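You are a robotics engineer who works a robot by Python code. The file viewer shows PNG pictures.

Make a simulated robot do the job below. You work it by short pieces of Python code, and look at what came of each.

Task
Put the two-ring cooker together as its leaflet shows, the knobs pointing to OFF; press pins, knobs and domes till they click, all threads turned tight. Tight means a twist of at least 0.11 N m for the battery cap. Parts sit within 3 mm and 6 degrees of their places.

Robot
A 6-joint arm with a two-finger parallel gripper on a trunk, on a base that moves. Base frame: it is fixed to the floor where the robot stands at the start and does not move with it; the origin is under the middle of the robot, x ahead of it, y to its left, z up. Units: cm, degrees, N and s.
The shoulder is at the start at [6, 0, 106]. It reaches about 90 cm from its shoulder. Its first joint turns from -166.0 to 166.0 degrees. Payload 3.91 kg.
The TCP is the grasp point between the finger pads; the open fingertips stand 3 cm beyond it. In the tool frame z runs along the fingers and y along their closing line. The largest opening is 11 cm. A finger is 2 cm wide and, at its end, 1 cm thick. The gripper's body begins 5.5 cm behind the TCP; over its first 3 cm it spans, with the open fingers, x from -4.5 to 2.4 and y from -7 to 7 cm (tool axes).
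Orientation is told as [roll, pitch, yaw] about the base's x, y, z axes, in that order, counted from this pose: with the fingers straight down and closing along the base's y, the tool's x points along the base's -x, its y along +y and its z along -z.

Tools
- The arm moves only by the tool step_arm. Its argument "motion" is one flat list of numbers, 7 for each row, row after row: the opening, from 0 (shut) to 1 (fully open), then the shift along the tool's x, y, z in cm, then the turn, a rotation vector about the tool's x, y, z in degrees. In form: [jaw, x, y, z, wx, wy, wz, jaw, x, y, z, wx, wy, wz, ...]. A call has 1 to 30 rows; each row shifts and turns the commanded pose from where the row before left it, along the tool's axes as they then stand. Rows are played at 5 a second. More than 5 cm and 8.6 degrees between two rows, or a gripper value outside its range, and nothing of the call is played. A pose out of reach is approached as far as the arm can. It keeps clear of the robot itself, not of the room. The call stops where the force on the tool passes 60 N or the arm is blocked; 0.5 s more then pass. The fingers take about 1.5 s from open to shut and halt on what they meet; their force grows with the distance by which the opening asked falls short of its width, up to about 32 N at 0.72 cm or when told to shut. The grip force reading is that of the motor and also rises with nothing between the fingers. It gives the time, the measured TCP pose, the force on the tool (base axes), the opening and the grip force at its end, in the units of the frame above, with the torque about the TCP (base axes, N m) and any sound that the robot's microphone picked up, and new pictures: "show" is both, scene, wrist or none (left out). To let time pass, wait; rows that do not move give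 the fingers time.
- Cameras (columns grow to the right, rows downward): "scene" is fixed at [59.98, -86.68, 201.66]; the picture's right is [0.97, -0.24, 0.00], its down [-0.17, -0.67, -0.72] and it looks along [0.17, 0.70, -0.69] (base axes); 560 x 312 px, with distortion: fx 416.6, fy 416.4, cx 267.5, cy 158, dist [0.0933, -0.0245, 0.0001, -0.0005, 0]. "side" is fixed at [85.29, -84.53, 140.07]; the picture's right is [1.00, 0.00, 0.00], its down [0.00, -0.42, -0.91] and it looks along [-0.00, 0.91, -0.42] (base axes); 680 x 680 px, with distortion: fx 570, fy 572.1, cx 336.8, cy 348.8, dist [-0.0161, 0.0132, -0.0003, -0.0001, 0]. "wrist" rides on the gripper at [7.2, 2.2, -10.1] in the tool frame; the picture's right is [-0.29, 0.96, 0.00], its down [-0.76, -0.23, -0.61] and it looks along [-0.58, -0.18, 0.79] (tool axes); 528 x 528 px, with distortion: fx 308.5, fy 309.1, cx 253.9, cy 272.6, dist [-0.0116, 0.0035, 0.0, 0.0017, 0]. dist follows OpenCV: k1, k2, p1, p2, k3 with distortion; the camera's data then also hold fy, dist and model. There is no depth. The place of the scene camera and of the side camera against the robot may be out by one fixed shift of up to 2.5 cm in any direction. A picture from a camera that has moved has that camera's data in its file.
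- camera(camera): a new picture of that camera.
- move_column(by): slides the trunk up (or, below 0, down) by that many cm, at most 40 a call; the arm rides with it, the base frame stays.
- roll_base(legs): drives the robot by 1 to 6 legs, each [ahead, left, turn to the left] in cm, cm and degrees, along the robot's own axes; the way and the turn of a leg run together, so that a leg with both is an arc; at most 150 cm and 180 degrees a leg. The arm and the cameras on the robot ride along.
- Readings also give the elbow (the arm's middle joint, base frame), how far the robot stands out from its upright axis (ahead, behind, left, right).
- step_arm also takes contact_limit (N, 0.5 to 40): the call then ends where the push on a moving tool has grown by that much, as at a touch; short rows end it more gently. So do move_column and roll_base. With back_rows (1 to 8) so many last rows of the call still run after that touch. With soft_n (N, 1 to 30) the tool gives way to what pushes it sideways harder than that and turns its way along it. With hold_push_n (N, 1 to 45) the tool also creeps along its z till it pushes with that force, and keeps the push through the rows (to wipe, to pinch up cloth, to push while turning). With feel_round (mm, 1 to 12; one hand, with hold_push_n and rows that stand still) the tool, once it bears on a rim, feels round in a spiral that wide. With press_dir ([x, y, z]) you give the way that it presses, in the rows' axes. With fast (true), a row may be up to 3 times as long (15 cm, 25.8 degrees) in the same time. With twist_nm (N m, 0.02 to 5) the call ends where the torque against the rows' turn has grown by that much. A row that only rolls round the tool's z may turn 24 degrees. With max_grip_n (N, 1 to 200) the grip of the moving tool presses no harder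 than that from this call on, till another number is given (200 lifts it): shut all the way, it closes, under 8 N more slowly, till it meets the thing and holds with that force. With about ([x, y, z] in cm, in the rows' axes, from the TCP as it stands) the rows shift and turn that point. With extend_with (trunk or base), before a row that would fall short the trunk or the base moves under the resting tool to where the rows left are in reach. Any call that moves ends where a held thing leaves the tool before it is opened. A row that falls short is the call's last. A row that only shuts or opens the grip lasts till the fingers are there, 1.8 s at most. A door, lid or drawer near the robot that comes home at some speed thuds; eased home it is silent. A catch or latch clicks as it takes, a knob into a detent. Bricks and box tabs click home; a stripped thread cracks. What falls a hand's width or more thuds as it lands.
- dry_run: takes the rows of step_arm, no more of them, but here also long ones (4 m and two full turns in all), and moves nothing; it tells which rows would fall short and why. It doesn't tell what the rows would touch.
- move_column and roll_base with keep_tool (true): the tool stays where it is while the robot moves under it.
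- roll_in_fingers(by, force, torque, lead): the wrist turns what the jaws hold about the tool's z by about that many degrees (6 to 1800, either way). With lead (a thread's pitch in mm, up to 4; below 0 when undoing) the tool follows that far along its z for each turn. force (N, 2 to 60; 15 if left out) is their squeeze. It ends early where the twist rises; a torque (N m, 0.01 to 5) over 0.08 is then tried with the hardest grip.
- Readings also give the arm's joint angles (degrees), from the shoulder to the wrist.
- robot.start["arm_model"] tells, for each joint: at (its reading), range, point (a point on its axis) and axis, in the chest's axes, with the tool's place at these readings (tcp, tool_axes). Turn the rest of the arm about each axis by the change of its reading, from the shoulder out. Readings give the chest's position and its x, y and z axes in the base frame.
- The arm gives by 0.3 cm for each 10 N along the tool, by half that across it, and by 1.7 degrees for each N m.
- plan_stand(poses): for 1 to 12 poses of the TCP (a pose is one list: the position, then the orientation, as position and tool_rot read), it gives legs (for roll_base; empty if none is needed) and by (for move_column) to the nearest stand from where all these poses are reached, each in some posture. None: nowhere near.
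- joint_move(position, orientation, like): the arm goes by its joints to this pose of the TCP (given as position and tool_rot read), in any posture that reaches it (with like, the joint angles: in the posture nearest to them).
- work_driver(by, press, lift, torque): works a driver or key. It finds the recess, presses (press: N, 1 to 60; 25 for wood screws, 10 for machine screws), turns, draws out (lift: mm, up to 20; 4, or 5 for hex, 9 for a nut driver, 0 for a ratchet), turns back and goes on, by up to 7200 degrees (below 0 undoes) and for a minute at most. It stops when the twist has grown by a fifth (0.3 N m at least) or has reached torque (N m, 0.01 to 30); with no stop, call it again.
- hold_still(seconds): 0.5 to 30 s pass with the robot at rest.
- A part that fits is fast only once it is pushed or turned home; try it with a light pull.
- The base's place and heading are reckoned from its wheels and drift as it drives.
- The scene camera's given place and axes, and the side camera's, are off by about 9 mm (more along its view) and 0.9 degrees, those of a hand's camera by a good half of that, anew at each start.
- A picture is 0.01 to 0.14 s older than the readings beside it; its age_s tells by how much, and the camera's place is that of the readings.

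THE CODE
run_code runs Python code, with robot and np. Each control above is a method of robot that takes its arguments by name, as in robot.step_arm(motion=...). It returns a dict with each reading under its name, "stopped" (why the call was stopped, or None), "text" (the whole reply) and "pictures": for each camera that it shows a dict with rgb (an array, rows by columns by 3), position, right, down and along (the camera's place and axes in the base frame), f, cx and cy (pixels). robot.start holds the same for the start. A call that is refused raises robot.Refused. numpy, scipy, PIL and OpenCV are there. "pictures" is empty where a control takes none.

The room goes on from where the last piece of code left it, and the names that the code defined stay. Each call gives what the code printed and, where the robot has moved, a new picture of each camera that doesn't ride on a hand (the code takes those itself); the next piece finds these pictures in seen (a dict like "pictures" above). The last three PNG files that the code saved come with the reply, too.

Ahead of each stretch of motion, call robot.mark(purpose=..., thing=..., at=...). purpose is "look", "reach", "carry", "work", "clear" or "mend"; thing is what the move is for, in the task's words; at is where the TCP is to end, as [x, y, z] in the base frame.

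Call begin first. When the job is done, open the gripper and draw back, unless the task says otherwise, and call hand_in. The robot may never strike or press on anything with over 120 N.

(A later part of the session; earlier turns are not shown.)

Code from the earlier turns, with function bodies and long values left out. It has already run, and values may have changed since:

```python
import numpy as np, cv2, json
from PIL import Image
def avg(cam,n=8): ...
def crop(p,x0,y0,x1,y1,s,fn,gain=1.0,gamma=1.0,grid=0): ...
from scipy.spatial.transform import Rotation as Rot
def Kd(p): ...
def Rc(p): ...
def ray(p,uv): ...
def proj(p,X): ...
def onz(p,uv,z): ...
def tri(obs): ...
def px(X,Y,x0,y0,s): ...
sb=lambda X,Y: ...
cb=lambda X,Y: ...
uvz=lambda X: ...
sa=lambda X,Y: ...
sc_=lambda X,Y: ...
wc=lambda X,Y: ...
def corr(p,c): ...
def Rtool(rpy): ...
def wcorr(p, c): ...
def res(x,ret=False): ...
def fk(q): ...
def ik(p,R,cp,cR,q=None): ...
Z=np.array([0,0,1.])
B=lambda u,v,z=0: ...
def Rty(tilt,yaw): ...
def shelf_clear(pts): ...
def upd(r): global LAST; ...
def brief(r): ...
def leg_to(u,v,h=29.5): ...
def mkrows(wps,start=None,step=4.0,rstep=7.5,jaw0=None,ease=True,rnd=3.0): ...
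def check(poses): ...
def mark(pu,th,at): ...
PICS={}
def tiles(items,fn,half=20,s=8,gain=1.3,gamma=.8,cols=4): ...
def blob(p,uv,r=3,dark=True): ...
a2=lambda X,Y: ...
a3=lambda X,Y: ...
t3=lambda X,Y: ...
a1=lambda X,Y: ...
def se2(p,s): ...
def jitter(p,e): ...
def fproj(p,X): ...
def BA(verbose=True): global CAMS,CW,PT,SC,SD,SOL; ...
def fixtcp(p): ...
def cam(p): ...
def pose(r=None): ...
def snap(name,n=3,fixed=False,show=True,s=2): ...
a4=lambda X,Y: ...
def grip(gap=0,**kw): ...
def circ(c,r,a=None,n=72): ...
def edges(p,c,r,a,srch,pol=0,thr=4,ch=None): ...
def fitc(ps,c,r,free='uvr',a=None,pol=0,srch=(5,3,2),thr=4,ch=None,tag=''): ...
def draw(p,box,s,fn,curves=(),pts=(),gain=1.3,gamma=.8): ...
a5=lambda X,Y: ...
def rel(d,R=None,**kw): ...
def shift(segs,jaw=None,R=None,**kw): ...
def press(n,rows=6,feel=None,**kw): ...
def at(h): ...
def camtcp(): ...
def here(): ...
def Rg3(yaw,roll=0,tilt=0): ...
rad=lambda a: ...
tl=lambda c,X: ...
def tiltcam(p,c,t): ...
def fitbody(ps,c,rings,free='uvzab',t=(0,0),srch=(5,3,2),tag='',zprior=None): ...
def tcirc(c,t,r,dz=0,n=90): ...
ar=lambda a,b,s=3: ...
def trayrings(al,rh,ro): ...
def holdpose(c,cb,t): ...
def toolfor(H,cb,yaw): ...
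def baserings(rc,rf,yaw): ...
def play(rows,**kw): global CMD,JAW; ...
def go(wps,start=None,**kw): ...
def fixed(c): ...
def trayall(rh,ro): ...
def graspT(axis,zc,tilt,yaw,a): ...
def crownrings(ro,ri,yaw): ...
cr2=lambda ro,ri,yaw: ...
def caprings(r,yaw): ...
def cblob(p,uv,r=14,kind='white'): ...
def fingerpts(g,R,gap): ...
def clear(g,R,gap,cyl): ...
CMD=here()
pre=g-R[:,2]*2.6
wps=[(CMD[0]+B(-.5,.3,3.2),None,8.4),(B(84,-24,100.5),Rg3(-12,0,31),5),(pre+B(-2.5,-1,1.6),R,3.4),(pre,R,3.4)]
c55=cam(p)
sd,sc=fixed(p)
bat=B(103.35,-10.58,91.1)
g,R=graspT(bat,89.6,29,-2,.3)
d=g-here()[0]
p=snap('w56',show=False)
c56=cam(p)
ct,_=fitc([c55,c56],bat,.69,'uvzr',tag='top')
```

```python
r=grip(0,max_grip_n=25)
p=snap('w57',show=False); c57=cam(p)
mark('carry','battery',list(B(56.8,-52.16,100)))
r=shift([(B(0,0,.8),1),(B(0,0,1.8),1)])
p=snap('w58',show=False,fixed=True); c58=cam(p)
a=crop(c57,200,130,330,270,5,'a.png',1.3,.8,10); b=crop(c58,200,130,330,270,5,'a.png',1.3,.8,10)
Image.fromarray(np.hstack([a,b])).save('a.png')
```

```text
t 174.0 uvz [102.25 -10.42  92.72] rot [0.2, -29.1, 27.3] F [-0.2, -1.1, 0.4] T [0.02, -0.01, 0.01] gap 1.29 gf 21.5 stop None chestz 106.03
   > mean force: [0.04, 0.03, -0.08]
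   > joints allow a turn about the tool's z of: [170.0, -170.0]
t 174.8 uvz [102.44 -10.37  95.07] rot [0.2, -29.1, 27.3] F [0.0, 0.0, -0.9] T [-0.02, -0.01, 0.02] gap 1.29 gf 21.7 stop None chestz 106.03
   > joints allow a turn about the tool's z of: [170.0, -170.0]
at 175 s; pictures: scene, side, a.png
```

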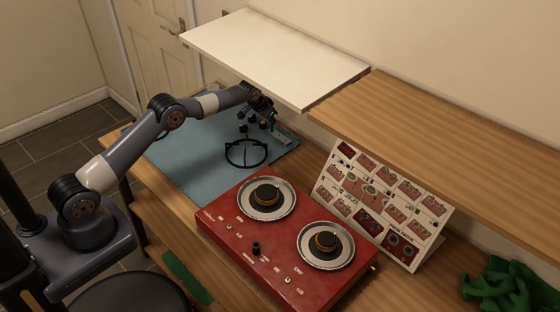

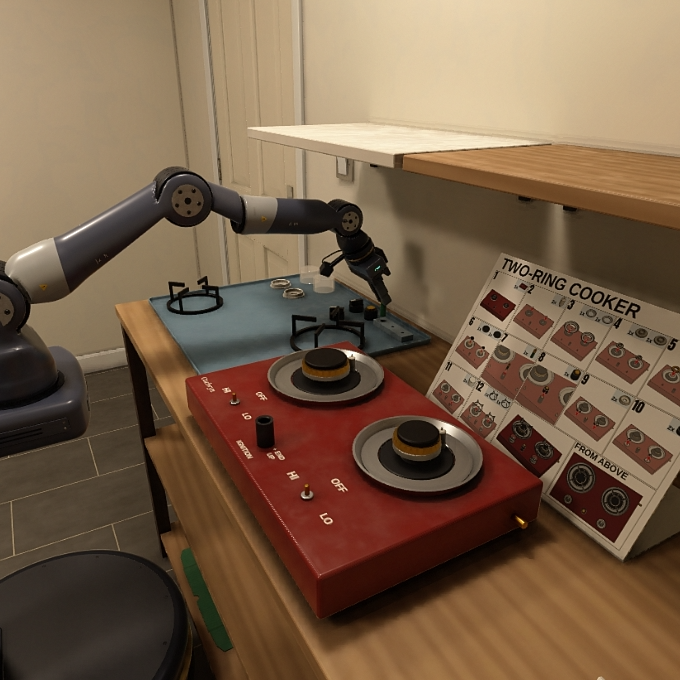

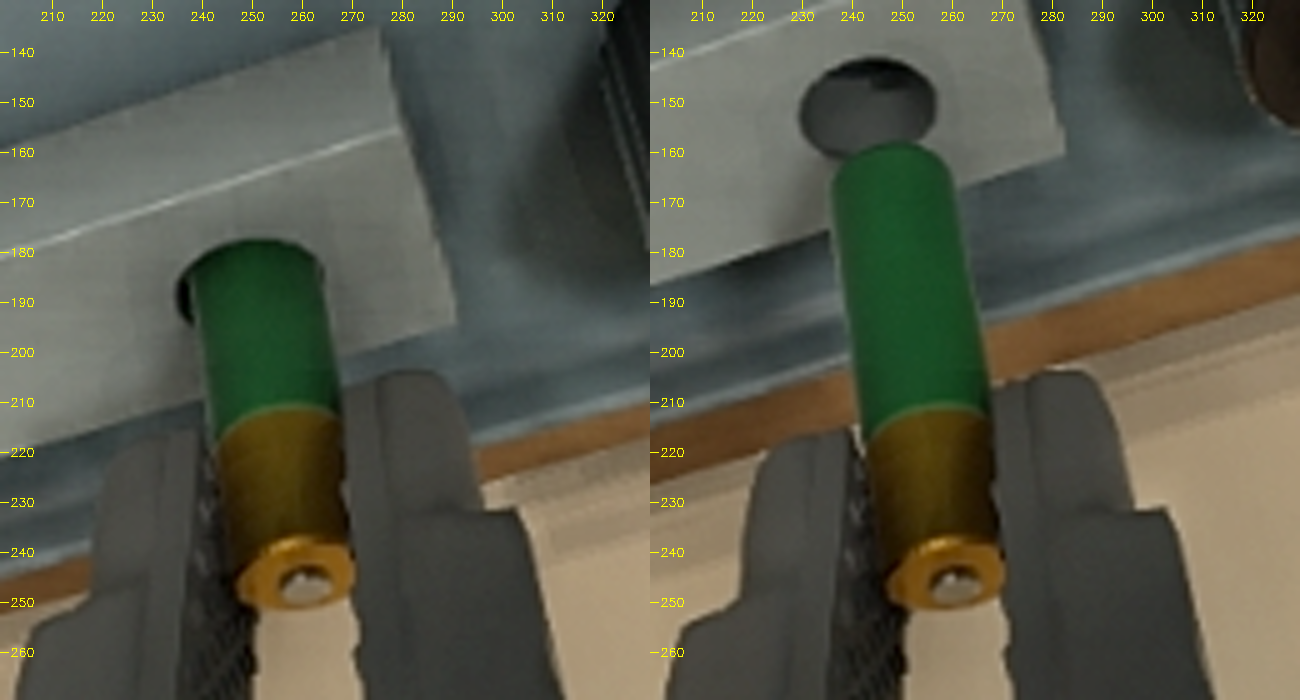

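```python
for rr in(.68,.70,.72):
    ct,_=fitc(c58,B(103.2,-10.4,93.8),rr,'uvz',tag='top'); print(tl(c58,ct))
ct,_=fitc(c58,B(103.2,-10.4,93.8),.70,'uvz',tag='top')
cbm,_=fitc(c58,ct-Z*4.9,.715,'vz',a=ar(110,250),ch=[-1,2,-1],tag='bot'); print(tl(c58,cbm), ct[2]-cbm[2])
draw(c58,(210,130,300,270),7,'a.png',[circ(ct,.70),circ(cbm,.715)])
# earlier views of the tube
for k in PICS:
    try:
        q_=cam(PICS[k]); X=B(56.8,-52.16,97.2); d=(X-q_['position'])@q_['along']; q=fproj(q_,X)[0]
        if d>0 and 0<q[0]<528 and 0<q[1]<330: print(k,round(d,1),q.round())
    except Exception as e: pass
```

```text
fit top [105.3  -10.82  92.71   0.68] n 108 med 0.35
[-1.48 -0.42  3.61]
fit top [105.74 -10.91  92.47   0.7 ] n 108 med 0.35
[-1.75 -0.49  4.03]
fit top [106.18 -11.    92.23   0.72] n 108 med 0.35
[-2.02 -0.56  4.45]
fit top [105.74 -10.91  92.47   0.7 ] n 108 med 0.35
fit bot [105.74 -10.83  86.64   0.71] n 47 med 0.12
[ 1.08 -0.43  9.13] 5.829598359128099
at 175 s; pictures: a.png
```

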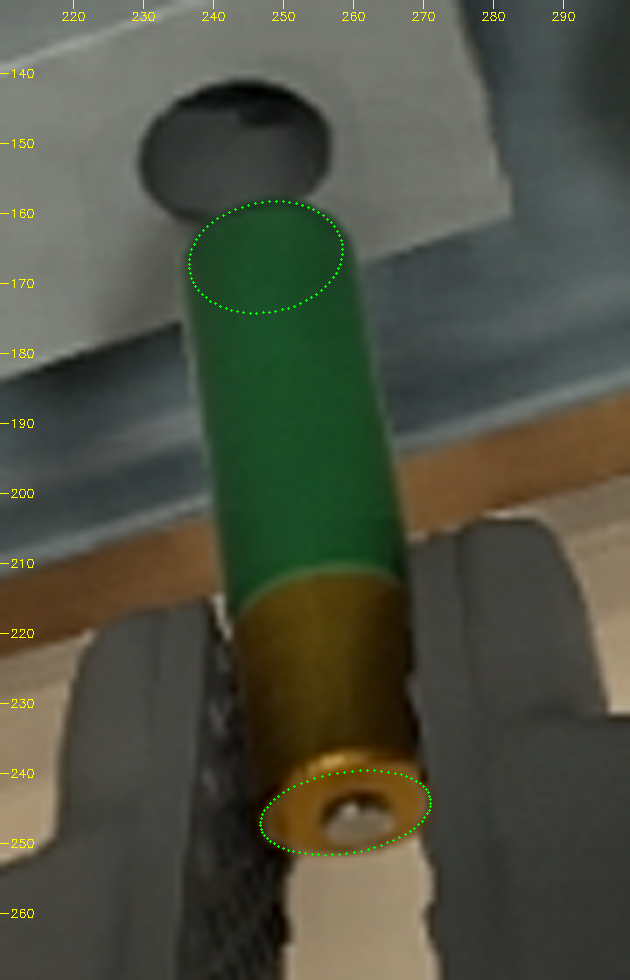

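```python
h,rh=fitc([c55,c56,c58],B(103.3,-10.55,87.7),.8,'uvzr',a=[ar(90,270),ar(90,270),np.r_[ar(60,300)]],pol=1,tag='hole')
for c_ in(c55,c56,c58): fitc(c_,B(103.3,-10.55,87.7),.8,'uvr',a=ar(80,280),pol=1)
ax=tl(c57,B(103.25,-10.5,86.4)); X=c58['tcp']+c58['R']@ax; print(uvz(X))
cbm,_=fitc(c58,X,.715,'vz',a=ar(110,250),ch=[-1,2,-1],tag='bot'); print(tl(c58,cbm))
band,_=fitc(c58,X+Z*3.3,.715,'vz',a=ar(110,250),ch=[-1,1,0],tag='band'); print(tl(c58,band))
H=holdpose(c58,cbm,(0,0))
TB=B(56.8,-52.16,97.2)
g,R=toolfor(H,TB+Z*1.2,-36); print(uvz(g))
CMD=here()
wps=[(B(99,-11,97.3),None,0),(B(88,-17,102),None,0),(B(70,-32,107),Rot.from_euler('z',-20,degrees=True).as_matrix()@CMD[1],0),(g+B(.5,2.5,2),R,0),(g,R,0)]
go(wps,dry=True)
rows,poses=mkrows(wps,start=CMD,step=4)
for p_,R_ in poses: print(uvz(p_+R_@H[0]))
```

```text
fit hole [102.77 -10.4   88.3    0.74] n 200 med 0.44
fit  [103.37 -10.58  87.7    0.8 ] n 67 med 0.15
fit  [103.54 -10.57  87.7    0.8 ] n 67 med 0.14
fit  [103.4  -10.49  87.7    0.78] n 67 med 0.14
[103.08 -10.35  89.01]
fit bot [103.08 -10.29  89.23   0.71] n 47 med 0.25
[2.17 0.03 5.56]
fit band [103.08 -10.3   92.48   0.71] n 35 med 0.13
[0.59 0.03 2.73]
[ 56.14 -51.7  104.31]
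rows 18 shelf 1.9 ikerr 0.00 minq3 32 q [ 59.86  28.86  86.49  16.54  38.46 -31.58]
[101.55 -10.64  90.25]
[ 98.33 -11.79  92.02]
[ 95.12 -13.54  93.39]
[ 91.91 -15.29  94.76]
[ 88.75 -17.19  96.02]
[ 85.77 -19.57  96.93]
[ 82.83 -22.06  97.75]
[ 79.89 -24.55  98.56]
[ 76.94 -27.04  99.38]
[ 74.   -29.53 100.19]
[ 71.13 -32.12 100.87]
[ 68.58 -35.09 100.97]
[ 66.17 -38.21 100.85]
[ 63.76 -41.33 100.73]
[ 61.34 -44.45 100.61]
[ 58.92 -47.57 100.48]
[ 57.11 -50.65  99.6 ]
[ 56.8  -52.16  98.4 ]
at 175 s; pictures: none, as the robot has not moved
```

```python
r=go(wps)
p=snap('w59',fixed=True); c59=cam(p); sd,sc=fixed(p); print(at(H[0]))
bb=c59['tcp']+c59['R']@H[0]
draw(sd,(240,370,300,460),10,'b.png',[circ(TB,1.3),circ(bb,.715)])
```

```text
rows 18 shelf 1.9 ikerr 0.00 minq3 32 q [ 59.86  28.86  86.49  16.54  38.46 -31.58]
t 179.5 uvz [ 55.95 -51.66 104.25] rot [0.4, -28.8, -8.7] F [0.2, 0.0, -0.5] T [0.02, -0.05, -0.02] gap 1.29 gf 21.7 stop None chestz 105.9
   > joints allow a turn about the tool's z of: [200.0, -140.0]
   miss [-0.14  0.02 -0.05] [0.23 0.17 0.05]
[ 56.66 -52.11  98.34]
at 180 s; pictures: scene, side, w.png, b.png
```

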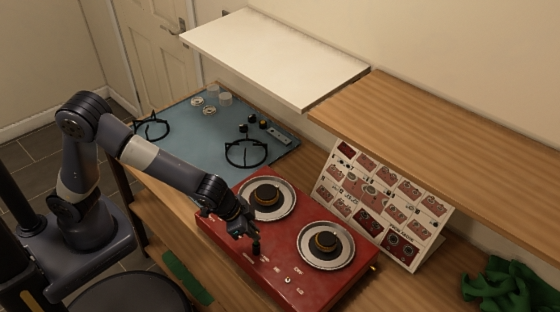

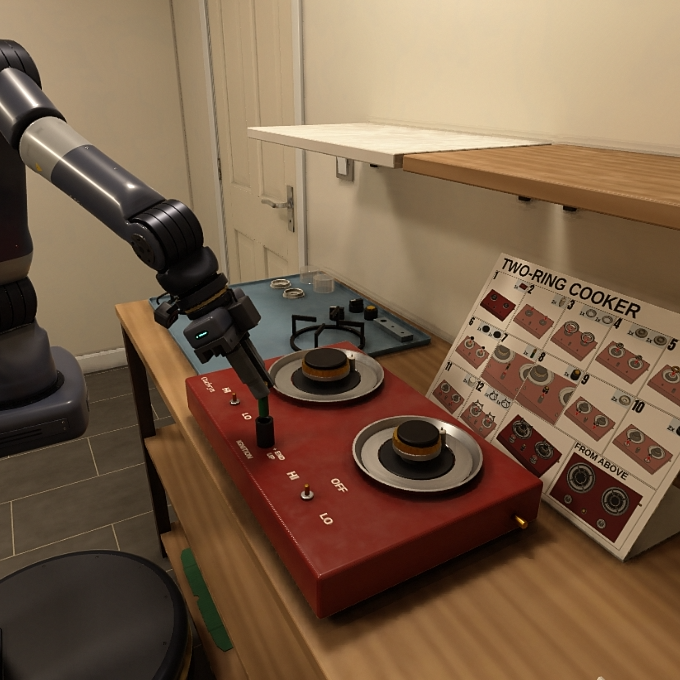

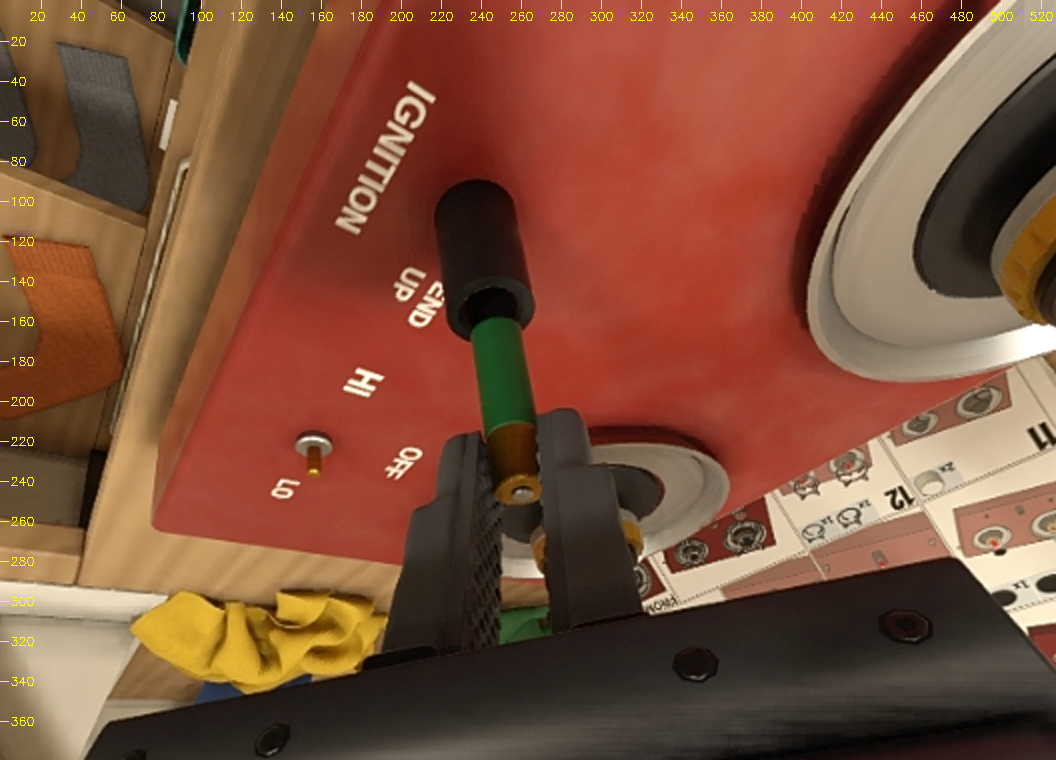

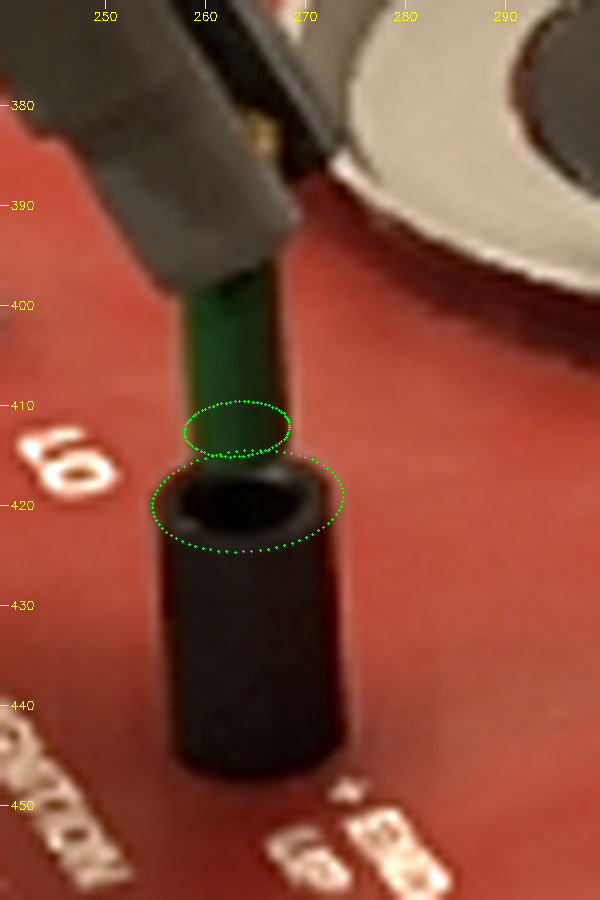

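```python
to,ro=fitc(c59,TB,1.25,'uvr',a=np.r_[ar(30,105),ar(190,255)],pol=1,tag='outer')
ti,ri=fitc(c59,TB,.78,'uvr',a=ar(45,245),pol=1,tag='inner',srch=(3,2,1.5))
tb,rb=fitc(c59,TB-Z*3.9,1.25,'uvr',a=ar(55,235),pol=1,tag='foot')
cb2,_=fitc(c59,bb,.715,'vz',a=ar(75,215),ch=[-1,2,-1],tag='bot'); print(tl(c59,cb2))
draw(c59,(205,80,285,200),9,'a.png',[circ(to,ro),circ(ti,ri),circ(tb,rb),circ(cb2,.715)],gain=1.6,gamma=.6)
im=sd['rgb'].astype(float)
def lr(im,y,x0,x1,ch):
    s=im[y,x0:x1]@np.array(ch); m=(s[:2].mean()+s[-2:].mean())/2; lo=np.median(np.sort(s)[:6]); w=np.clip((m-s)/(m-lo),0,1); return (w*np.arange(x0,x1)).sum()/w.sum(),w.sum()
for y in(402,405,408,411): print(y,lr(im,y,254,273,[1,0,0]), fproj(sd,bb+Z*(412-y)/7.0))
for y in(425,430,435,440): print(y,lr(im,y,251,279,[1,0,0]), fproj(sd,TB+Z*(419.5-y)/6.3))
```

```text
fit outer [ 56.64 -52.18  97.2    1.26] n 38 med 0.67
fit inner [ 56.77 -52.29  97.2    0.77] n 51 med 0.19
fit foot [ 56.9  -52.45  93.3    1.26] n 60 med 0.12
fit bot [ 56.71 -52.18  98.31   0.71] n 47 med 0.27
[2.16 0.   5.61]
402 (np.float64(262.75338280226975), np.float64(9.939262472885032)) [[262.68 403.34]]
405 (np.float64(262.93523316062175), np.float64(9.982758620689653)) [[262.84 406.08]]
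408 (np.float64(263.1323219553308), np.float64(9.92887029288703)) [[263.01 408.8 ]]
411 (np.float64(263.2796066695169), np.float64(9.84842105263158)) [[263.18 411.51]]
425 (np.float64(264.08931259407916), np.float64(17.637168141592923)) [[264.64 424.93]]
430 (np.float64(264.23928944618604), np.float64(17.804651162790698)) [[264.94 429.8 ]]
435 (np.float64(264.2085561497326), np.float64(18.048257372654156)) [[265.23 434.63]]
440 (np.float64(264.5485232067511), np.float64(18.23076923076923)) [[265.52 439.41]]
at 180 s; pictures: a.png
```

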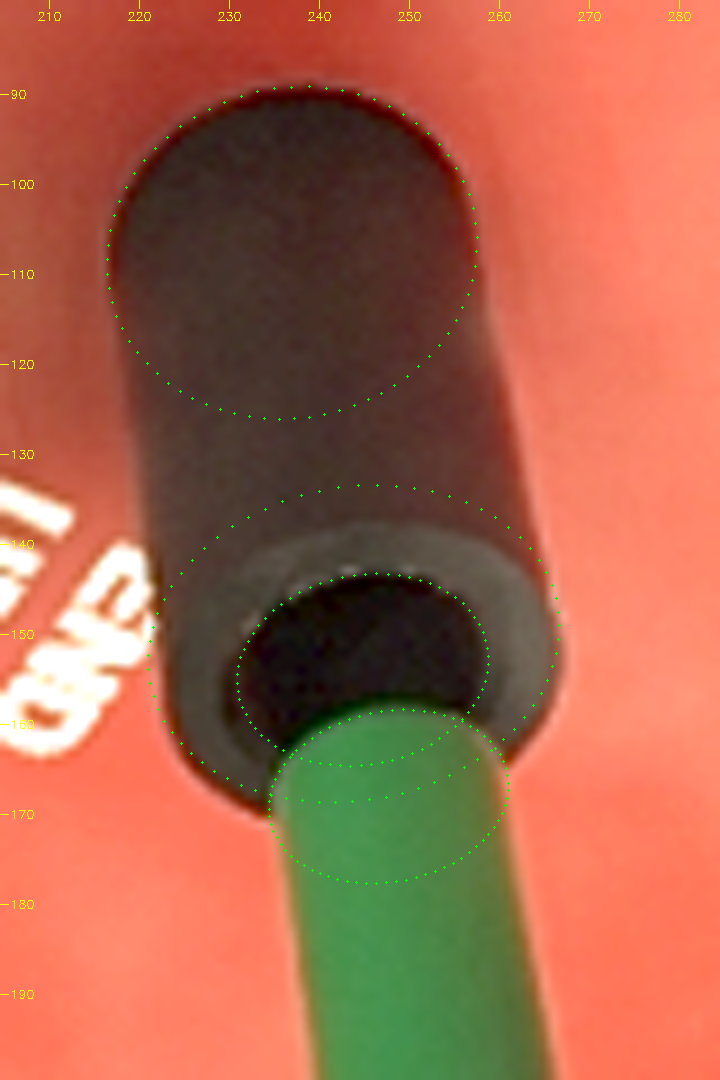

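```python
r=shift([(B(.0,-.02,-.9),2),(B(0,0,-.8),3),(B(0,0,-2.4),5)],contact_limit=3)
print(at(H[0]))
p=snap('w60',fixed=True,show=False); c60=cam(p); sd,sc=fixed(p)
crop(c60,190,120,320,280,6,'a.png',1.5,.7,10)
draw(sd,(240,380,300,460),10,'b.png',[])
```

```text
t 182.4 uvz [ 56.02 -51.75 100.46] rot [0.4, -28.8, -8.7] F [-1.8, 0.0, 2.0] T [0.02, 0.04, -0.02] gap 1.29 gf 21.5 stop stopped in row 10: the force on the tool changed by as much as was asked; the commanded pose now lies on the row's line, as far along as the tool got chestz 105.9
   > joints allow a turn about the tool's z of: [200.0, -130.0]
   > stopped in row 10: the force on the tool changed by as much as was asked; the commanded pose now lies on the row's line, as far along as the tool got
[ 56.71 -52.14  94.48]
at 182 s; pictures: scene, side, a.png, b.png
```

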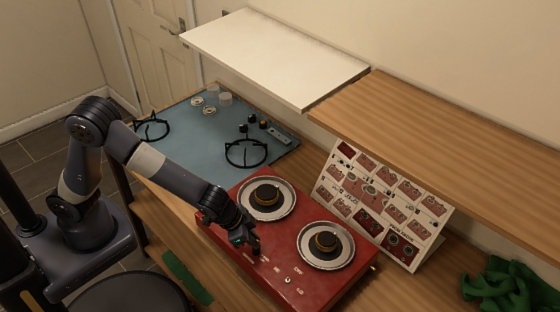

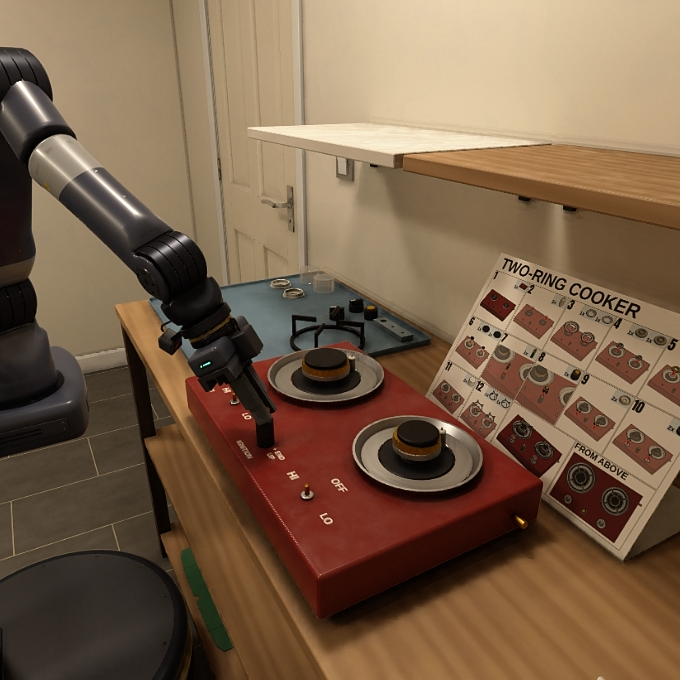

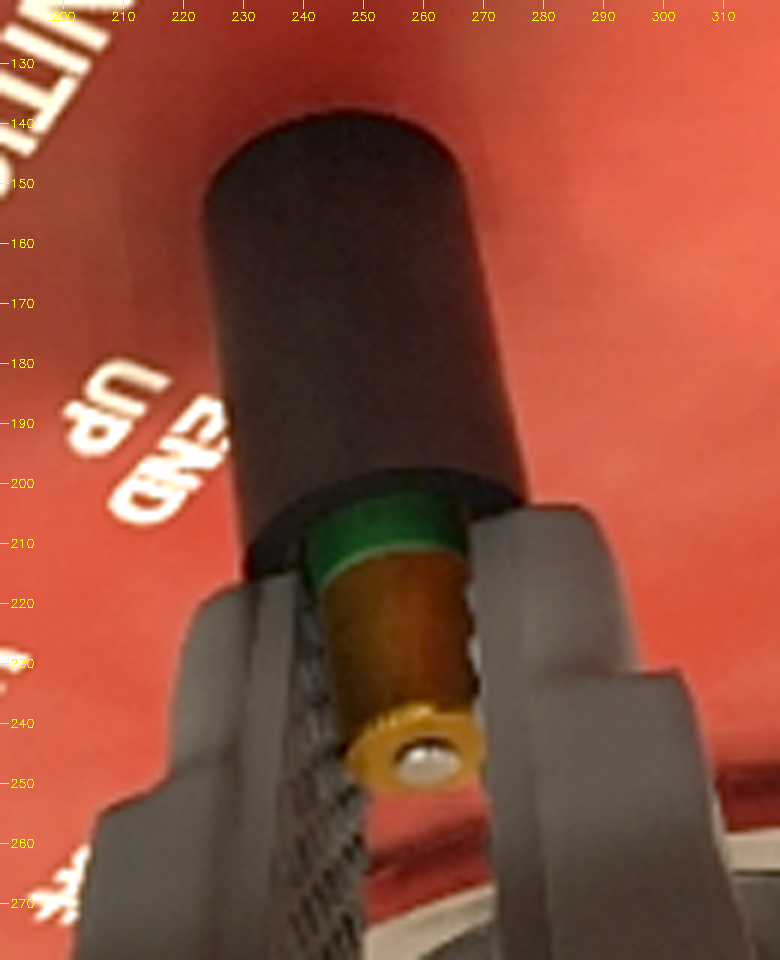

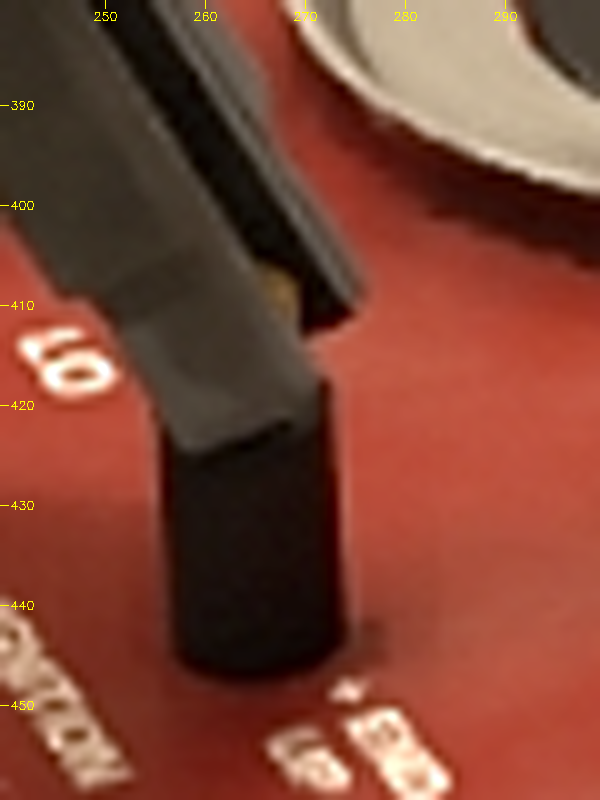

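```python
mark('clear','battery',list(here()[0]))
r=grip(2.6)
p=snap('w61',fixed=True,show=False); c61=cam(p); sd,sc=fixed(p)
crop(c61,190,120,320,280,5,'a.png',1.5,.7,10)
bc,rbc=fitc([c55,c58,cam(PICS['w48'])],B(103.5,-4.8,89.1),1.7,'uvzr',tag='cap top',srch=(6,4,2))
by,rby=fitc([c55,c58,cam(PICS['w48'])],B(103.5,-4.8,89.4),1.0,'uvzr',tag='button',srch=(6,4,2),ch=[1,1,-2])
for c_ in(c55,c58,c56): fitc(c_,bc,rbc,'uvr')
draw(c55,(300,60,410,180),7,'b.png',[circ(bc,rbc),circ(by,rby),circ(bc*[1,1,0]+Z*86.3,rbc)],gain=1.6,gamma=.6)
```

```text
t 182.9 uvz [ 56.25 -51.65 100.43] rot [0.4, -28.6, -8.6] F [0.0, 0.7, 1.5] T [-0.01, -0.01, 0.04] gap 2.57 gf 0.1 stop None chestz 105.9
   > mean force: [-0.38, 0.7, 1.23]
   > joints allow a turn about the tool's z of: [200.0, -130.0]
fit cap top [103.25  -4.85  88.85   1.66] n 297 med 0.92
fit button [103.71  -4.74  88.85   1.03] n 324 med 0.43
fit  [103.2   -4.93  88.85   1.64] n 104 med 0.47
fit  [103.25  -4.82  88.85   1.65] n 102 med 0.41
fit  [103.32  -4.94  88.85   1.64] n 108 med 0.32
at 183 s; pictures: scene, side, a.png, b.png
```

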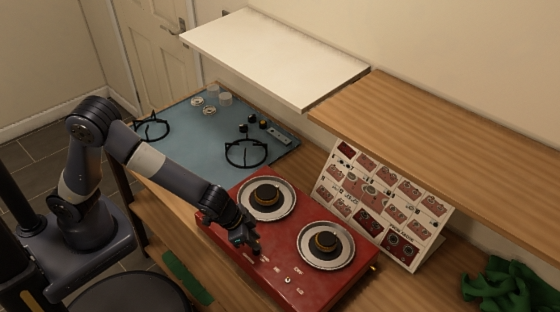

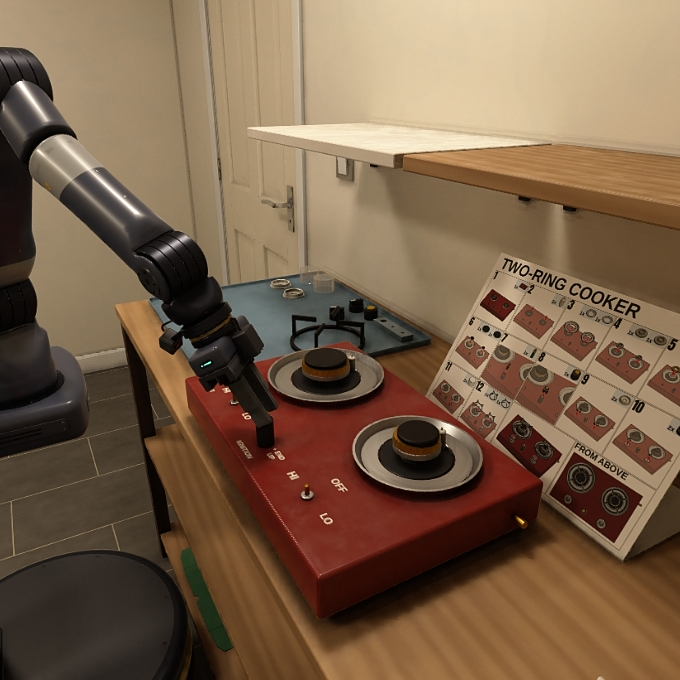

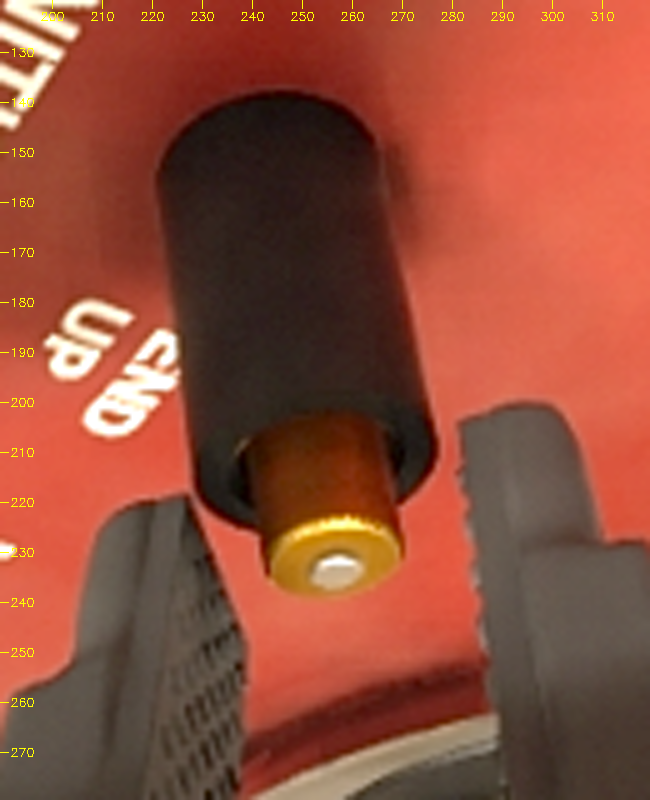

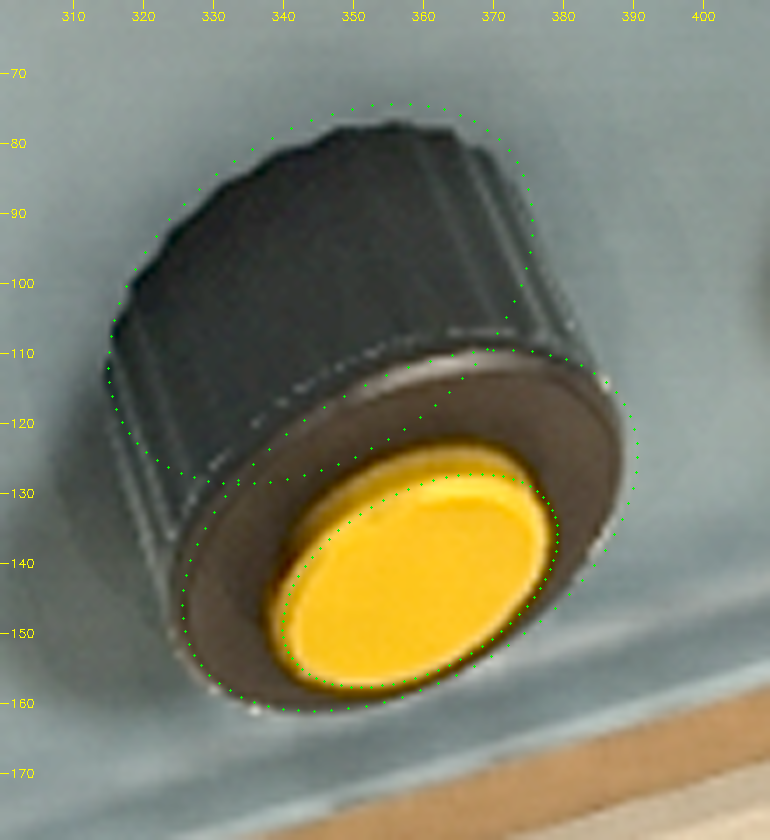

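```python
print([uvz(onz(c55,np.array(q),87.7)) for q in([274.5,108],[289,164.5],[123,217.5])])
bc=B(103.3,-4.87,88.85)
g,R=graspT(bc,87.3,28.5,2,.55); print(uvz(g),clear(g,R,4.4,[(B(103,1.5,0),2.05,89.3),(B(96.1,-.85,0),2.05,89.3)]))
pre=g-R[:,2]*2.9+Z*.3
CMD=here()
wps=[(CMD[0]+Z*3.4,None,2.6),(B(70,-33,104),Rg3(-20,0,29),3.4),(B(88,-13,99.3),Rg3(-4,0,29),4.4),(pre+B(-2.5,-.8,1.4),R,4.4),(pre,R,4.4)]
go(wps,dry=True); print(check([(g,R)]))
mark('reach','battery cap',list(g))
r=go(wps)
p=snap('w62',fixed=True,show=False); c62=cam(p); sd,sc=fixed(p)
b2,rb2=fitc(c62,bc,1.65,'uvr',tag='top'); b3,rb3=fitc(c62,bc-Z*2.5,1.68,'uvr',a=ar(110,250),tag='foot',pol=1)
draw(c62,(150,60,400,300),4,'a.png',[circ(b2,rb2),circ(b3,rb3)])
draw(sd,(240,380,300,460),10,'b.png',[circ(B(56.77,-52.25,98.5),.7)])
```

```text
[array([100.76,  -8.55,  87.7 ]), array([104.94,  -8.61,  87.7 ]), array([104.89, -20.41,  87.7 ])]
[102.16  -4.91  90.39] ([0.55, 2.93], 102.83)
rows 19 shelf 4.1 ikerr 0.00 minq3 32 q [-1.42 70.16 31.7  -0.16 49.65  0.24]
(np.float64(9.020848921307193), np.float64(2.8350414784921937e-11), np.float64(25.688796824851256), array([-1.42, 75.56, 25.69, -0.16, 50.26,  0.23]))
rows 19 shelf 4.1 ikerr 0.00 minq3 32 q [-1.42 70.16 31.7  -0.16 49.65  0.24]
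t 187.9 uvz [100.7   -5.15  93.18] rot [-0.3, -28.7, 31.3] F [0.3, -0.7, -0.6] T [0.0, 0.0, -0.01] gap 4.37 gf 0.0 stop None chestz 105.98
   > joints allow a turn about the tool's z of: [170.0, -170.0]
   miss [-0.04 -0.21 -0.07] [-0.17 -0.28 -0.38]
fit top [103.37  -4.89  88.85   1.66] n 101 med 0.44
fit foot [103.52  -4.92  86.35   1.68] n 47 med 0.19
at 188 s; pictures: scene, side, a.png, b.png
```

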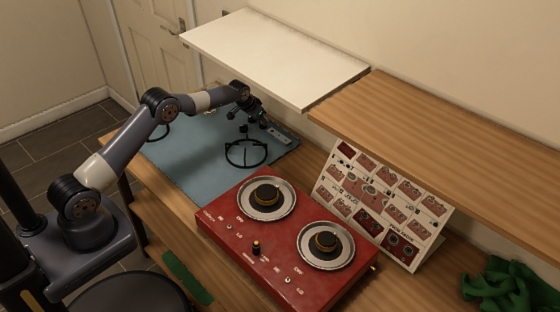

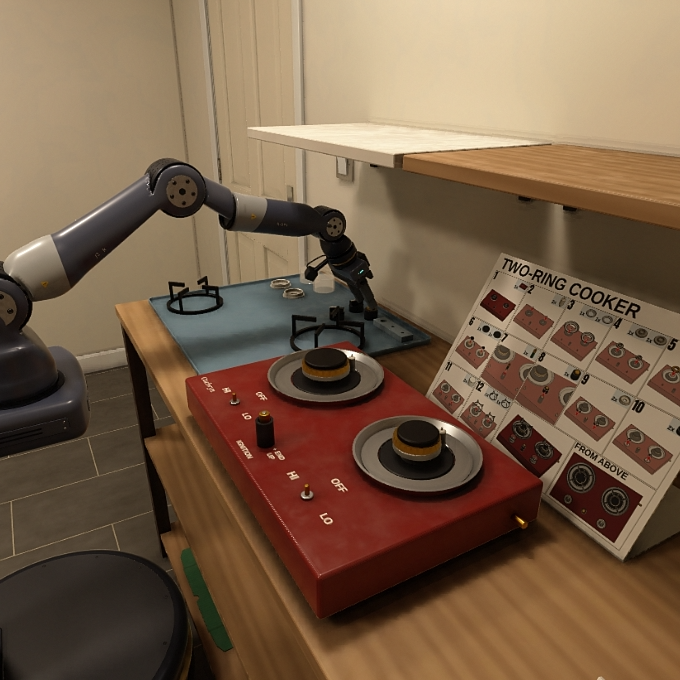

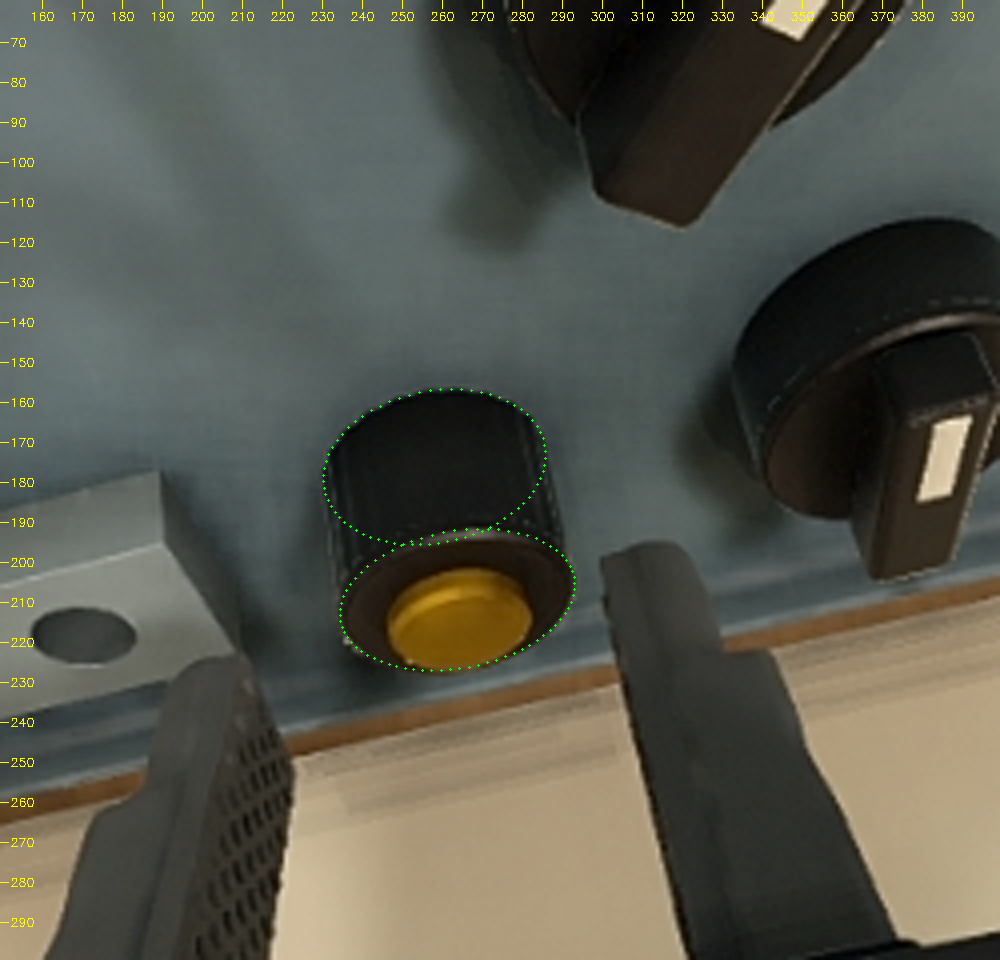

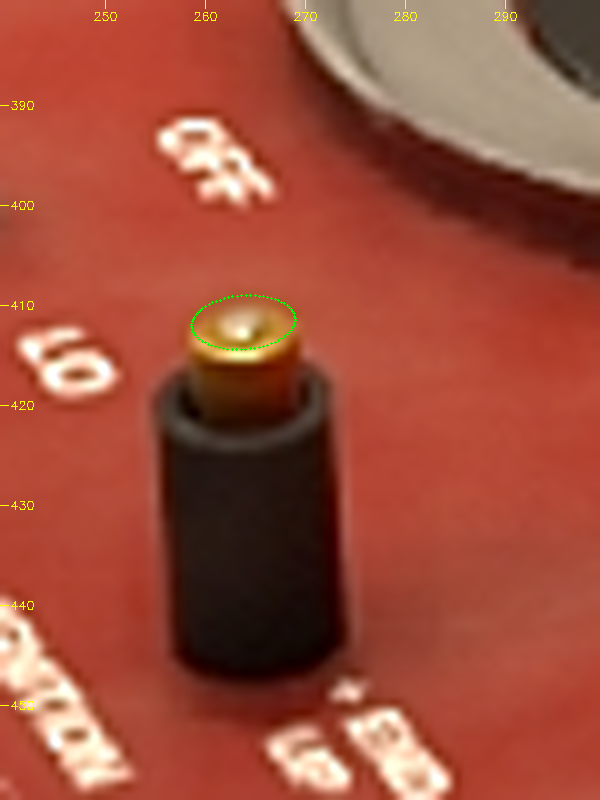

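```python
bc=B(103.42,-4.9,88.85)
g,R=graspT(bc,87.3,28.7,2,.55)
d=g-here()[0]; print(uvz(d))
r=shift([(d*[.8,.8,.55],1),(d*[.2,.2,.45],1)])
p=snap('w63',show=False); c63=cam(p)
b2,rb2=fitc(c63,bc,1.65,'uvr',tag='top'); print(tl(c63,b2))
if abs(tl(c63,b2)[1])<.3:
    r=grip(0,max_grip_n=22)
    p=snap('w64',show=False); c64=cam(p)
    a=crop(c63,180,130,340,290,4,'a.png',1.3,.7,10); b=crop(c64,180,130,340,290,4,'a.png',1.3,.7,10)
    Image.fromarray(np.hstack([a,b])).save('a.png')
```

```text
[ 1.53  0.23 -2.78]
t 188.9 uvz [102.46  -4.85  90.42] rot [-0.4, -28.7, 31.3] F [0.6, 0.2, 0.9] T [-0.03, 0.01, 0.02] gap 4.37 gf 0.1 stop None chestz 105.98
   > joints allow a turn about the tool's z of: [170.0, -170.0]
fit top [103.69  -5.02  88.85   1.62] n 94 med 0.33
[-0.28 -0.06  1.98]
t 189.7 uvz [102.47  -4.84  90.42] rot [-0.4, -28.6, 31.4] F [-0.8, 0.3, 1.2] T [0.01, 0.01, -0.03] gap 3.32 gf 21.4 stop None chestz 105.99
   > mean force: [-0.21, -0.08, 0.46]
   > joints allow a turn about the tool's z of: [170.0, -170.0]
at 190 s; pictures: scene, side, a.png
```

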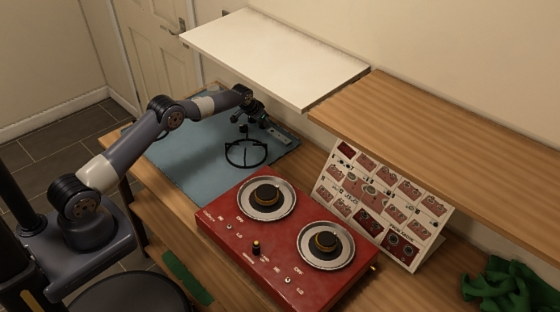

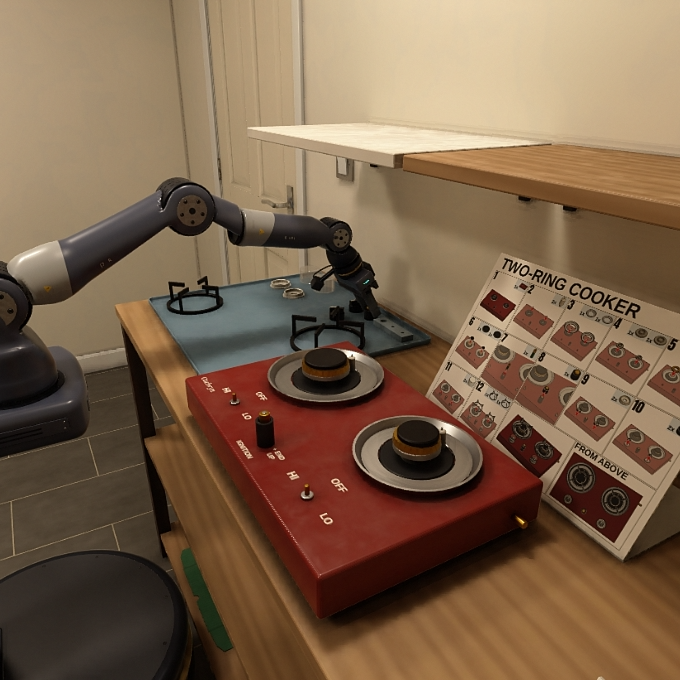

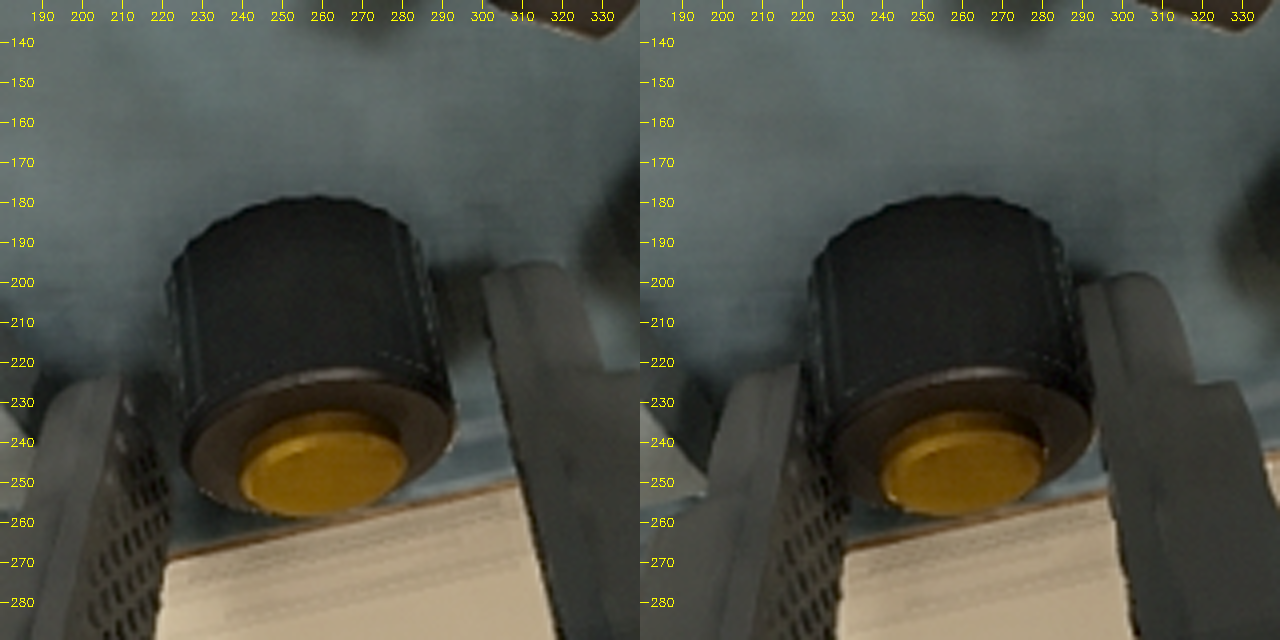

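```python
f1,_=fitc(c64,B(103.6,-4.9,86.35),1.72,'uvr',a=ar(100,250),pol=1,tag='foot')
f2,_=fitc(c64,B(103.6,-4.9,86.35),1.72,'uv',a=ar(100,250),pol=1,tag='foot'); print(tl(c64,f1),tl(c64,f2))
H=holdpose(c64,f2,(0,0))
TB=B(56.77,-52.25,97.2)
g,R=toolfor(H,TB+Z*2.1,-38); print(uvz(g))
CMD=here()
wps=[(CMD[0]+B(-.3,0,3.5),None,0),(B(97,-7,97.5),None,0),(B(87,-15,101),None,0),(B(70,-32,105.5),Rot.from_euler('z',-20,degrees=True).as_matrix()@CMD[1],0),(g+B(1,3.5,1.3),R,0),(g,R,0)]
go(wps,dry=True)
rows,poses=mkrows(wps,start=CMD,step=4)
for p_,R_ in poses: print(uvz(p_+R_@H[0]))
```

```text
fit foot [103.49  -4.84  86.35   1.67] n 50 med 0.19
fit foot [103.55  -4.84  86.35   1.72] n 50 med 0.28
[1.   0.01 4.09] [0.95 0.   4.11]
[ 55.88 -51.56 103.37]
rows 20 shelf 2.7 ikerr 0.00 minq3 26 q [ 60.34  29.57  87.07  17.36  37.94 -34.7 ]
[103.41  -4.84  88.25]
[101.56  -5.55  91.05]
[98.61 -6.93 92.97]
[95.71 -8.93 94.28]
[ 92.84 -11.23  95.28]
[ 89.97 -13.53  96.29]
[ 87.18 -16.    97.17]
[ 84.52 -18.69  97.89]
[ 81.86 -21.4   98.59]
[ 79.2  -24.12  99.29]
[ 76.53 -26.83  99.99]
[ 73.87 -29.54 100.7 ]
[ 71.24 -32.3  101.25]
[ 68.75 -35.25 101.29]
[ 66.31 -38.26 101.13]
[ 63.86 -41.27 100.98]
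[ 61.41 -44.28 100.83]
[ 58.96 -47.29 100.67]
[ 57.26 -50.52  99.94]
[ 56.77 -52.25  99.3 ]
at 190 s; pictures: none, as the robot has not moved
```

```python
mark('carry','battery cap',list(g-Z*2.4))
r=go(wps)
p=snap('w65',fixed=True,show=False); c65=cam(p); sd,sc=fixed(p); print(at(H[0]))
bb=c65['tcp']+c65['R']@H[0]
f2,_=fitc(c65,bb,1.70,'uv',a=ar(70,215),pol=1,tag='cap foot'); print(tl(c65,f2))
tb,rb=fitc(c65,TB-Z*3.9,1.25,'uvr',a=ar(55,235),pol=1,tag='tube foot')
draw(c65,(190,80,320,270),6,'a.png',[circ(f2,1.7),circ(tb,rb),circ(TB,1.2)],gain=1.5,gamma=.65)
draw(sd,(235,370,300,460),10,'b.png',[circ(TB,1.2),circ(bb,1.7)])
```

```text
rows 20 shelf 2.7 ikerr 0.00 minq3 26 q [ 60.34  29.57  87.07  17.36  37.94 -34.7 ]
t 194.8 uvz [ 55.91 -51.76 103.24] rot [-0.5, -28.8, -6.5] F [0.6, 0.2, 0.1] T [0.0, -0.03, 0.02] gap 3.31 gf 21.2 stop None chestz 106.05
   > joints allow a turn about the tool's z of: [200.0, -130.0]
   miss [ 0.07 -0.21 -0.14] [ 0.   -0.21  0.12]
[ 56.86 -52.46  99.17]
fit cap foot [ 56.89 -52.45  99.16   1.7 ] n 46 med 0.19
[0.96 0.01 4.11]
fit tube foot [ 56.9  -52.37  93.3    1.26] n 60 med 0.15
at 195 s; pictures: scene, side, a.png, b.png
```

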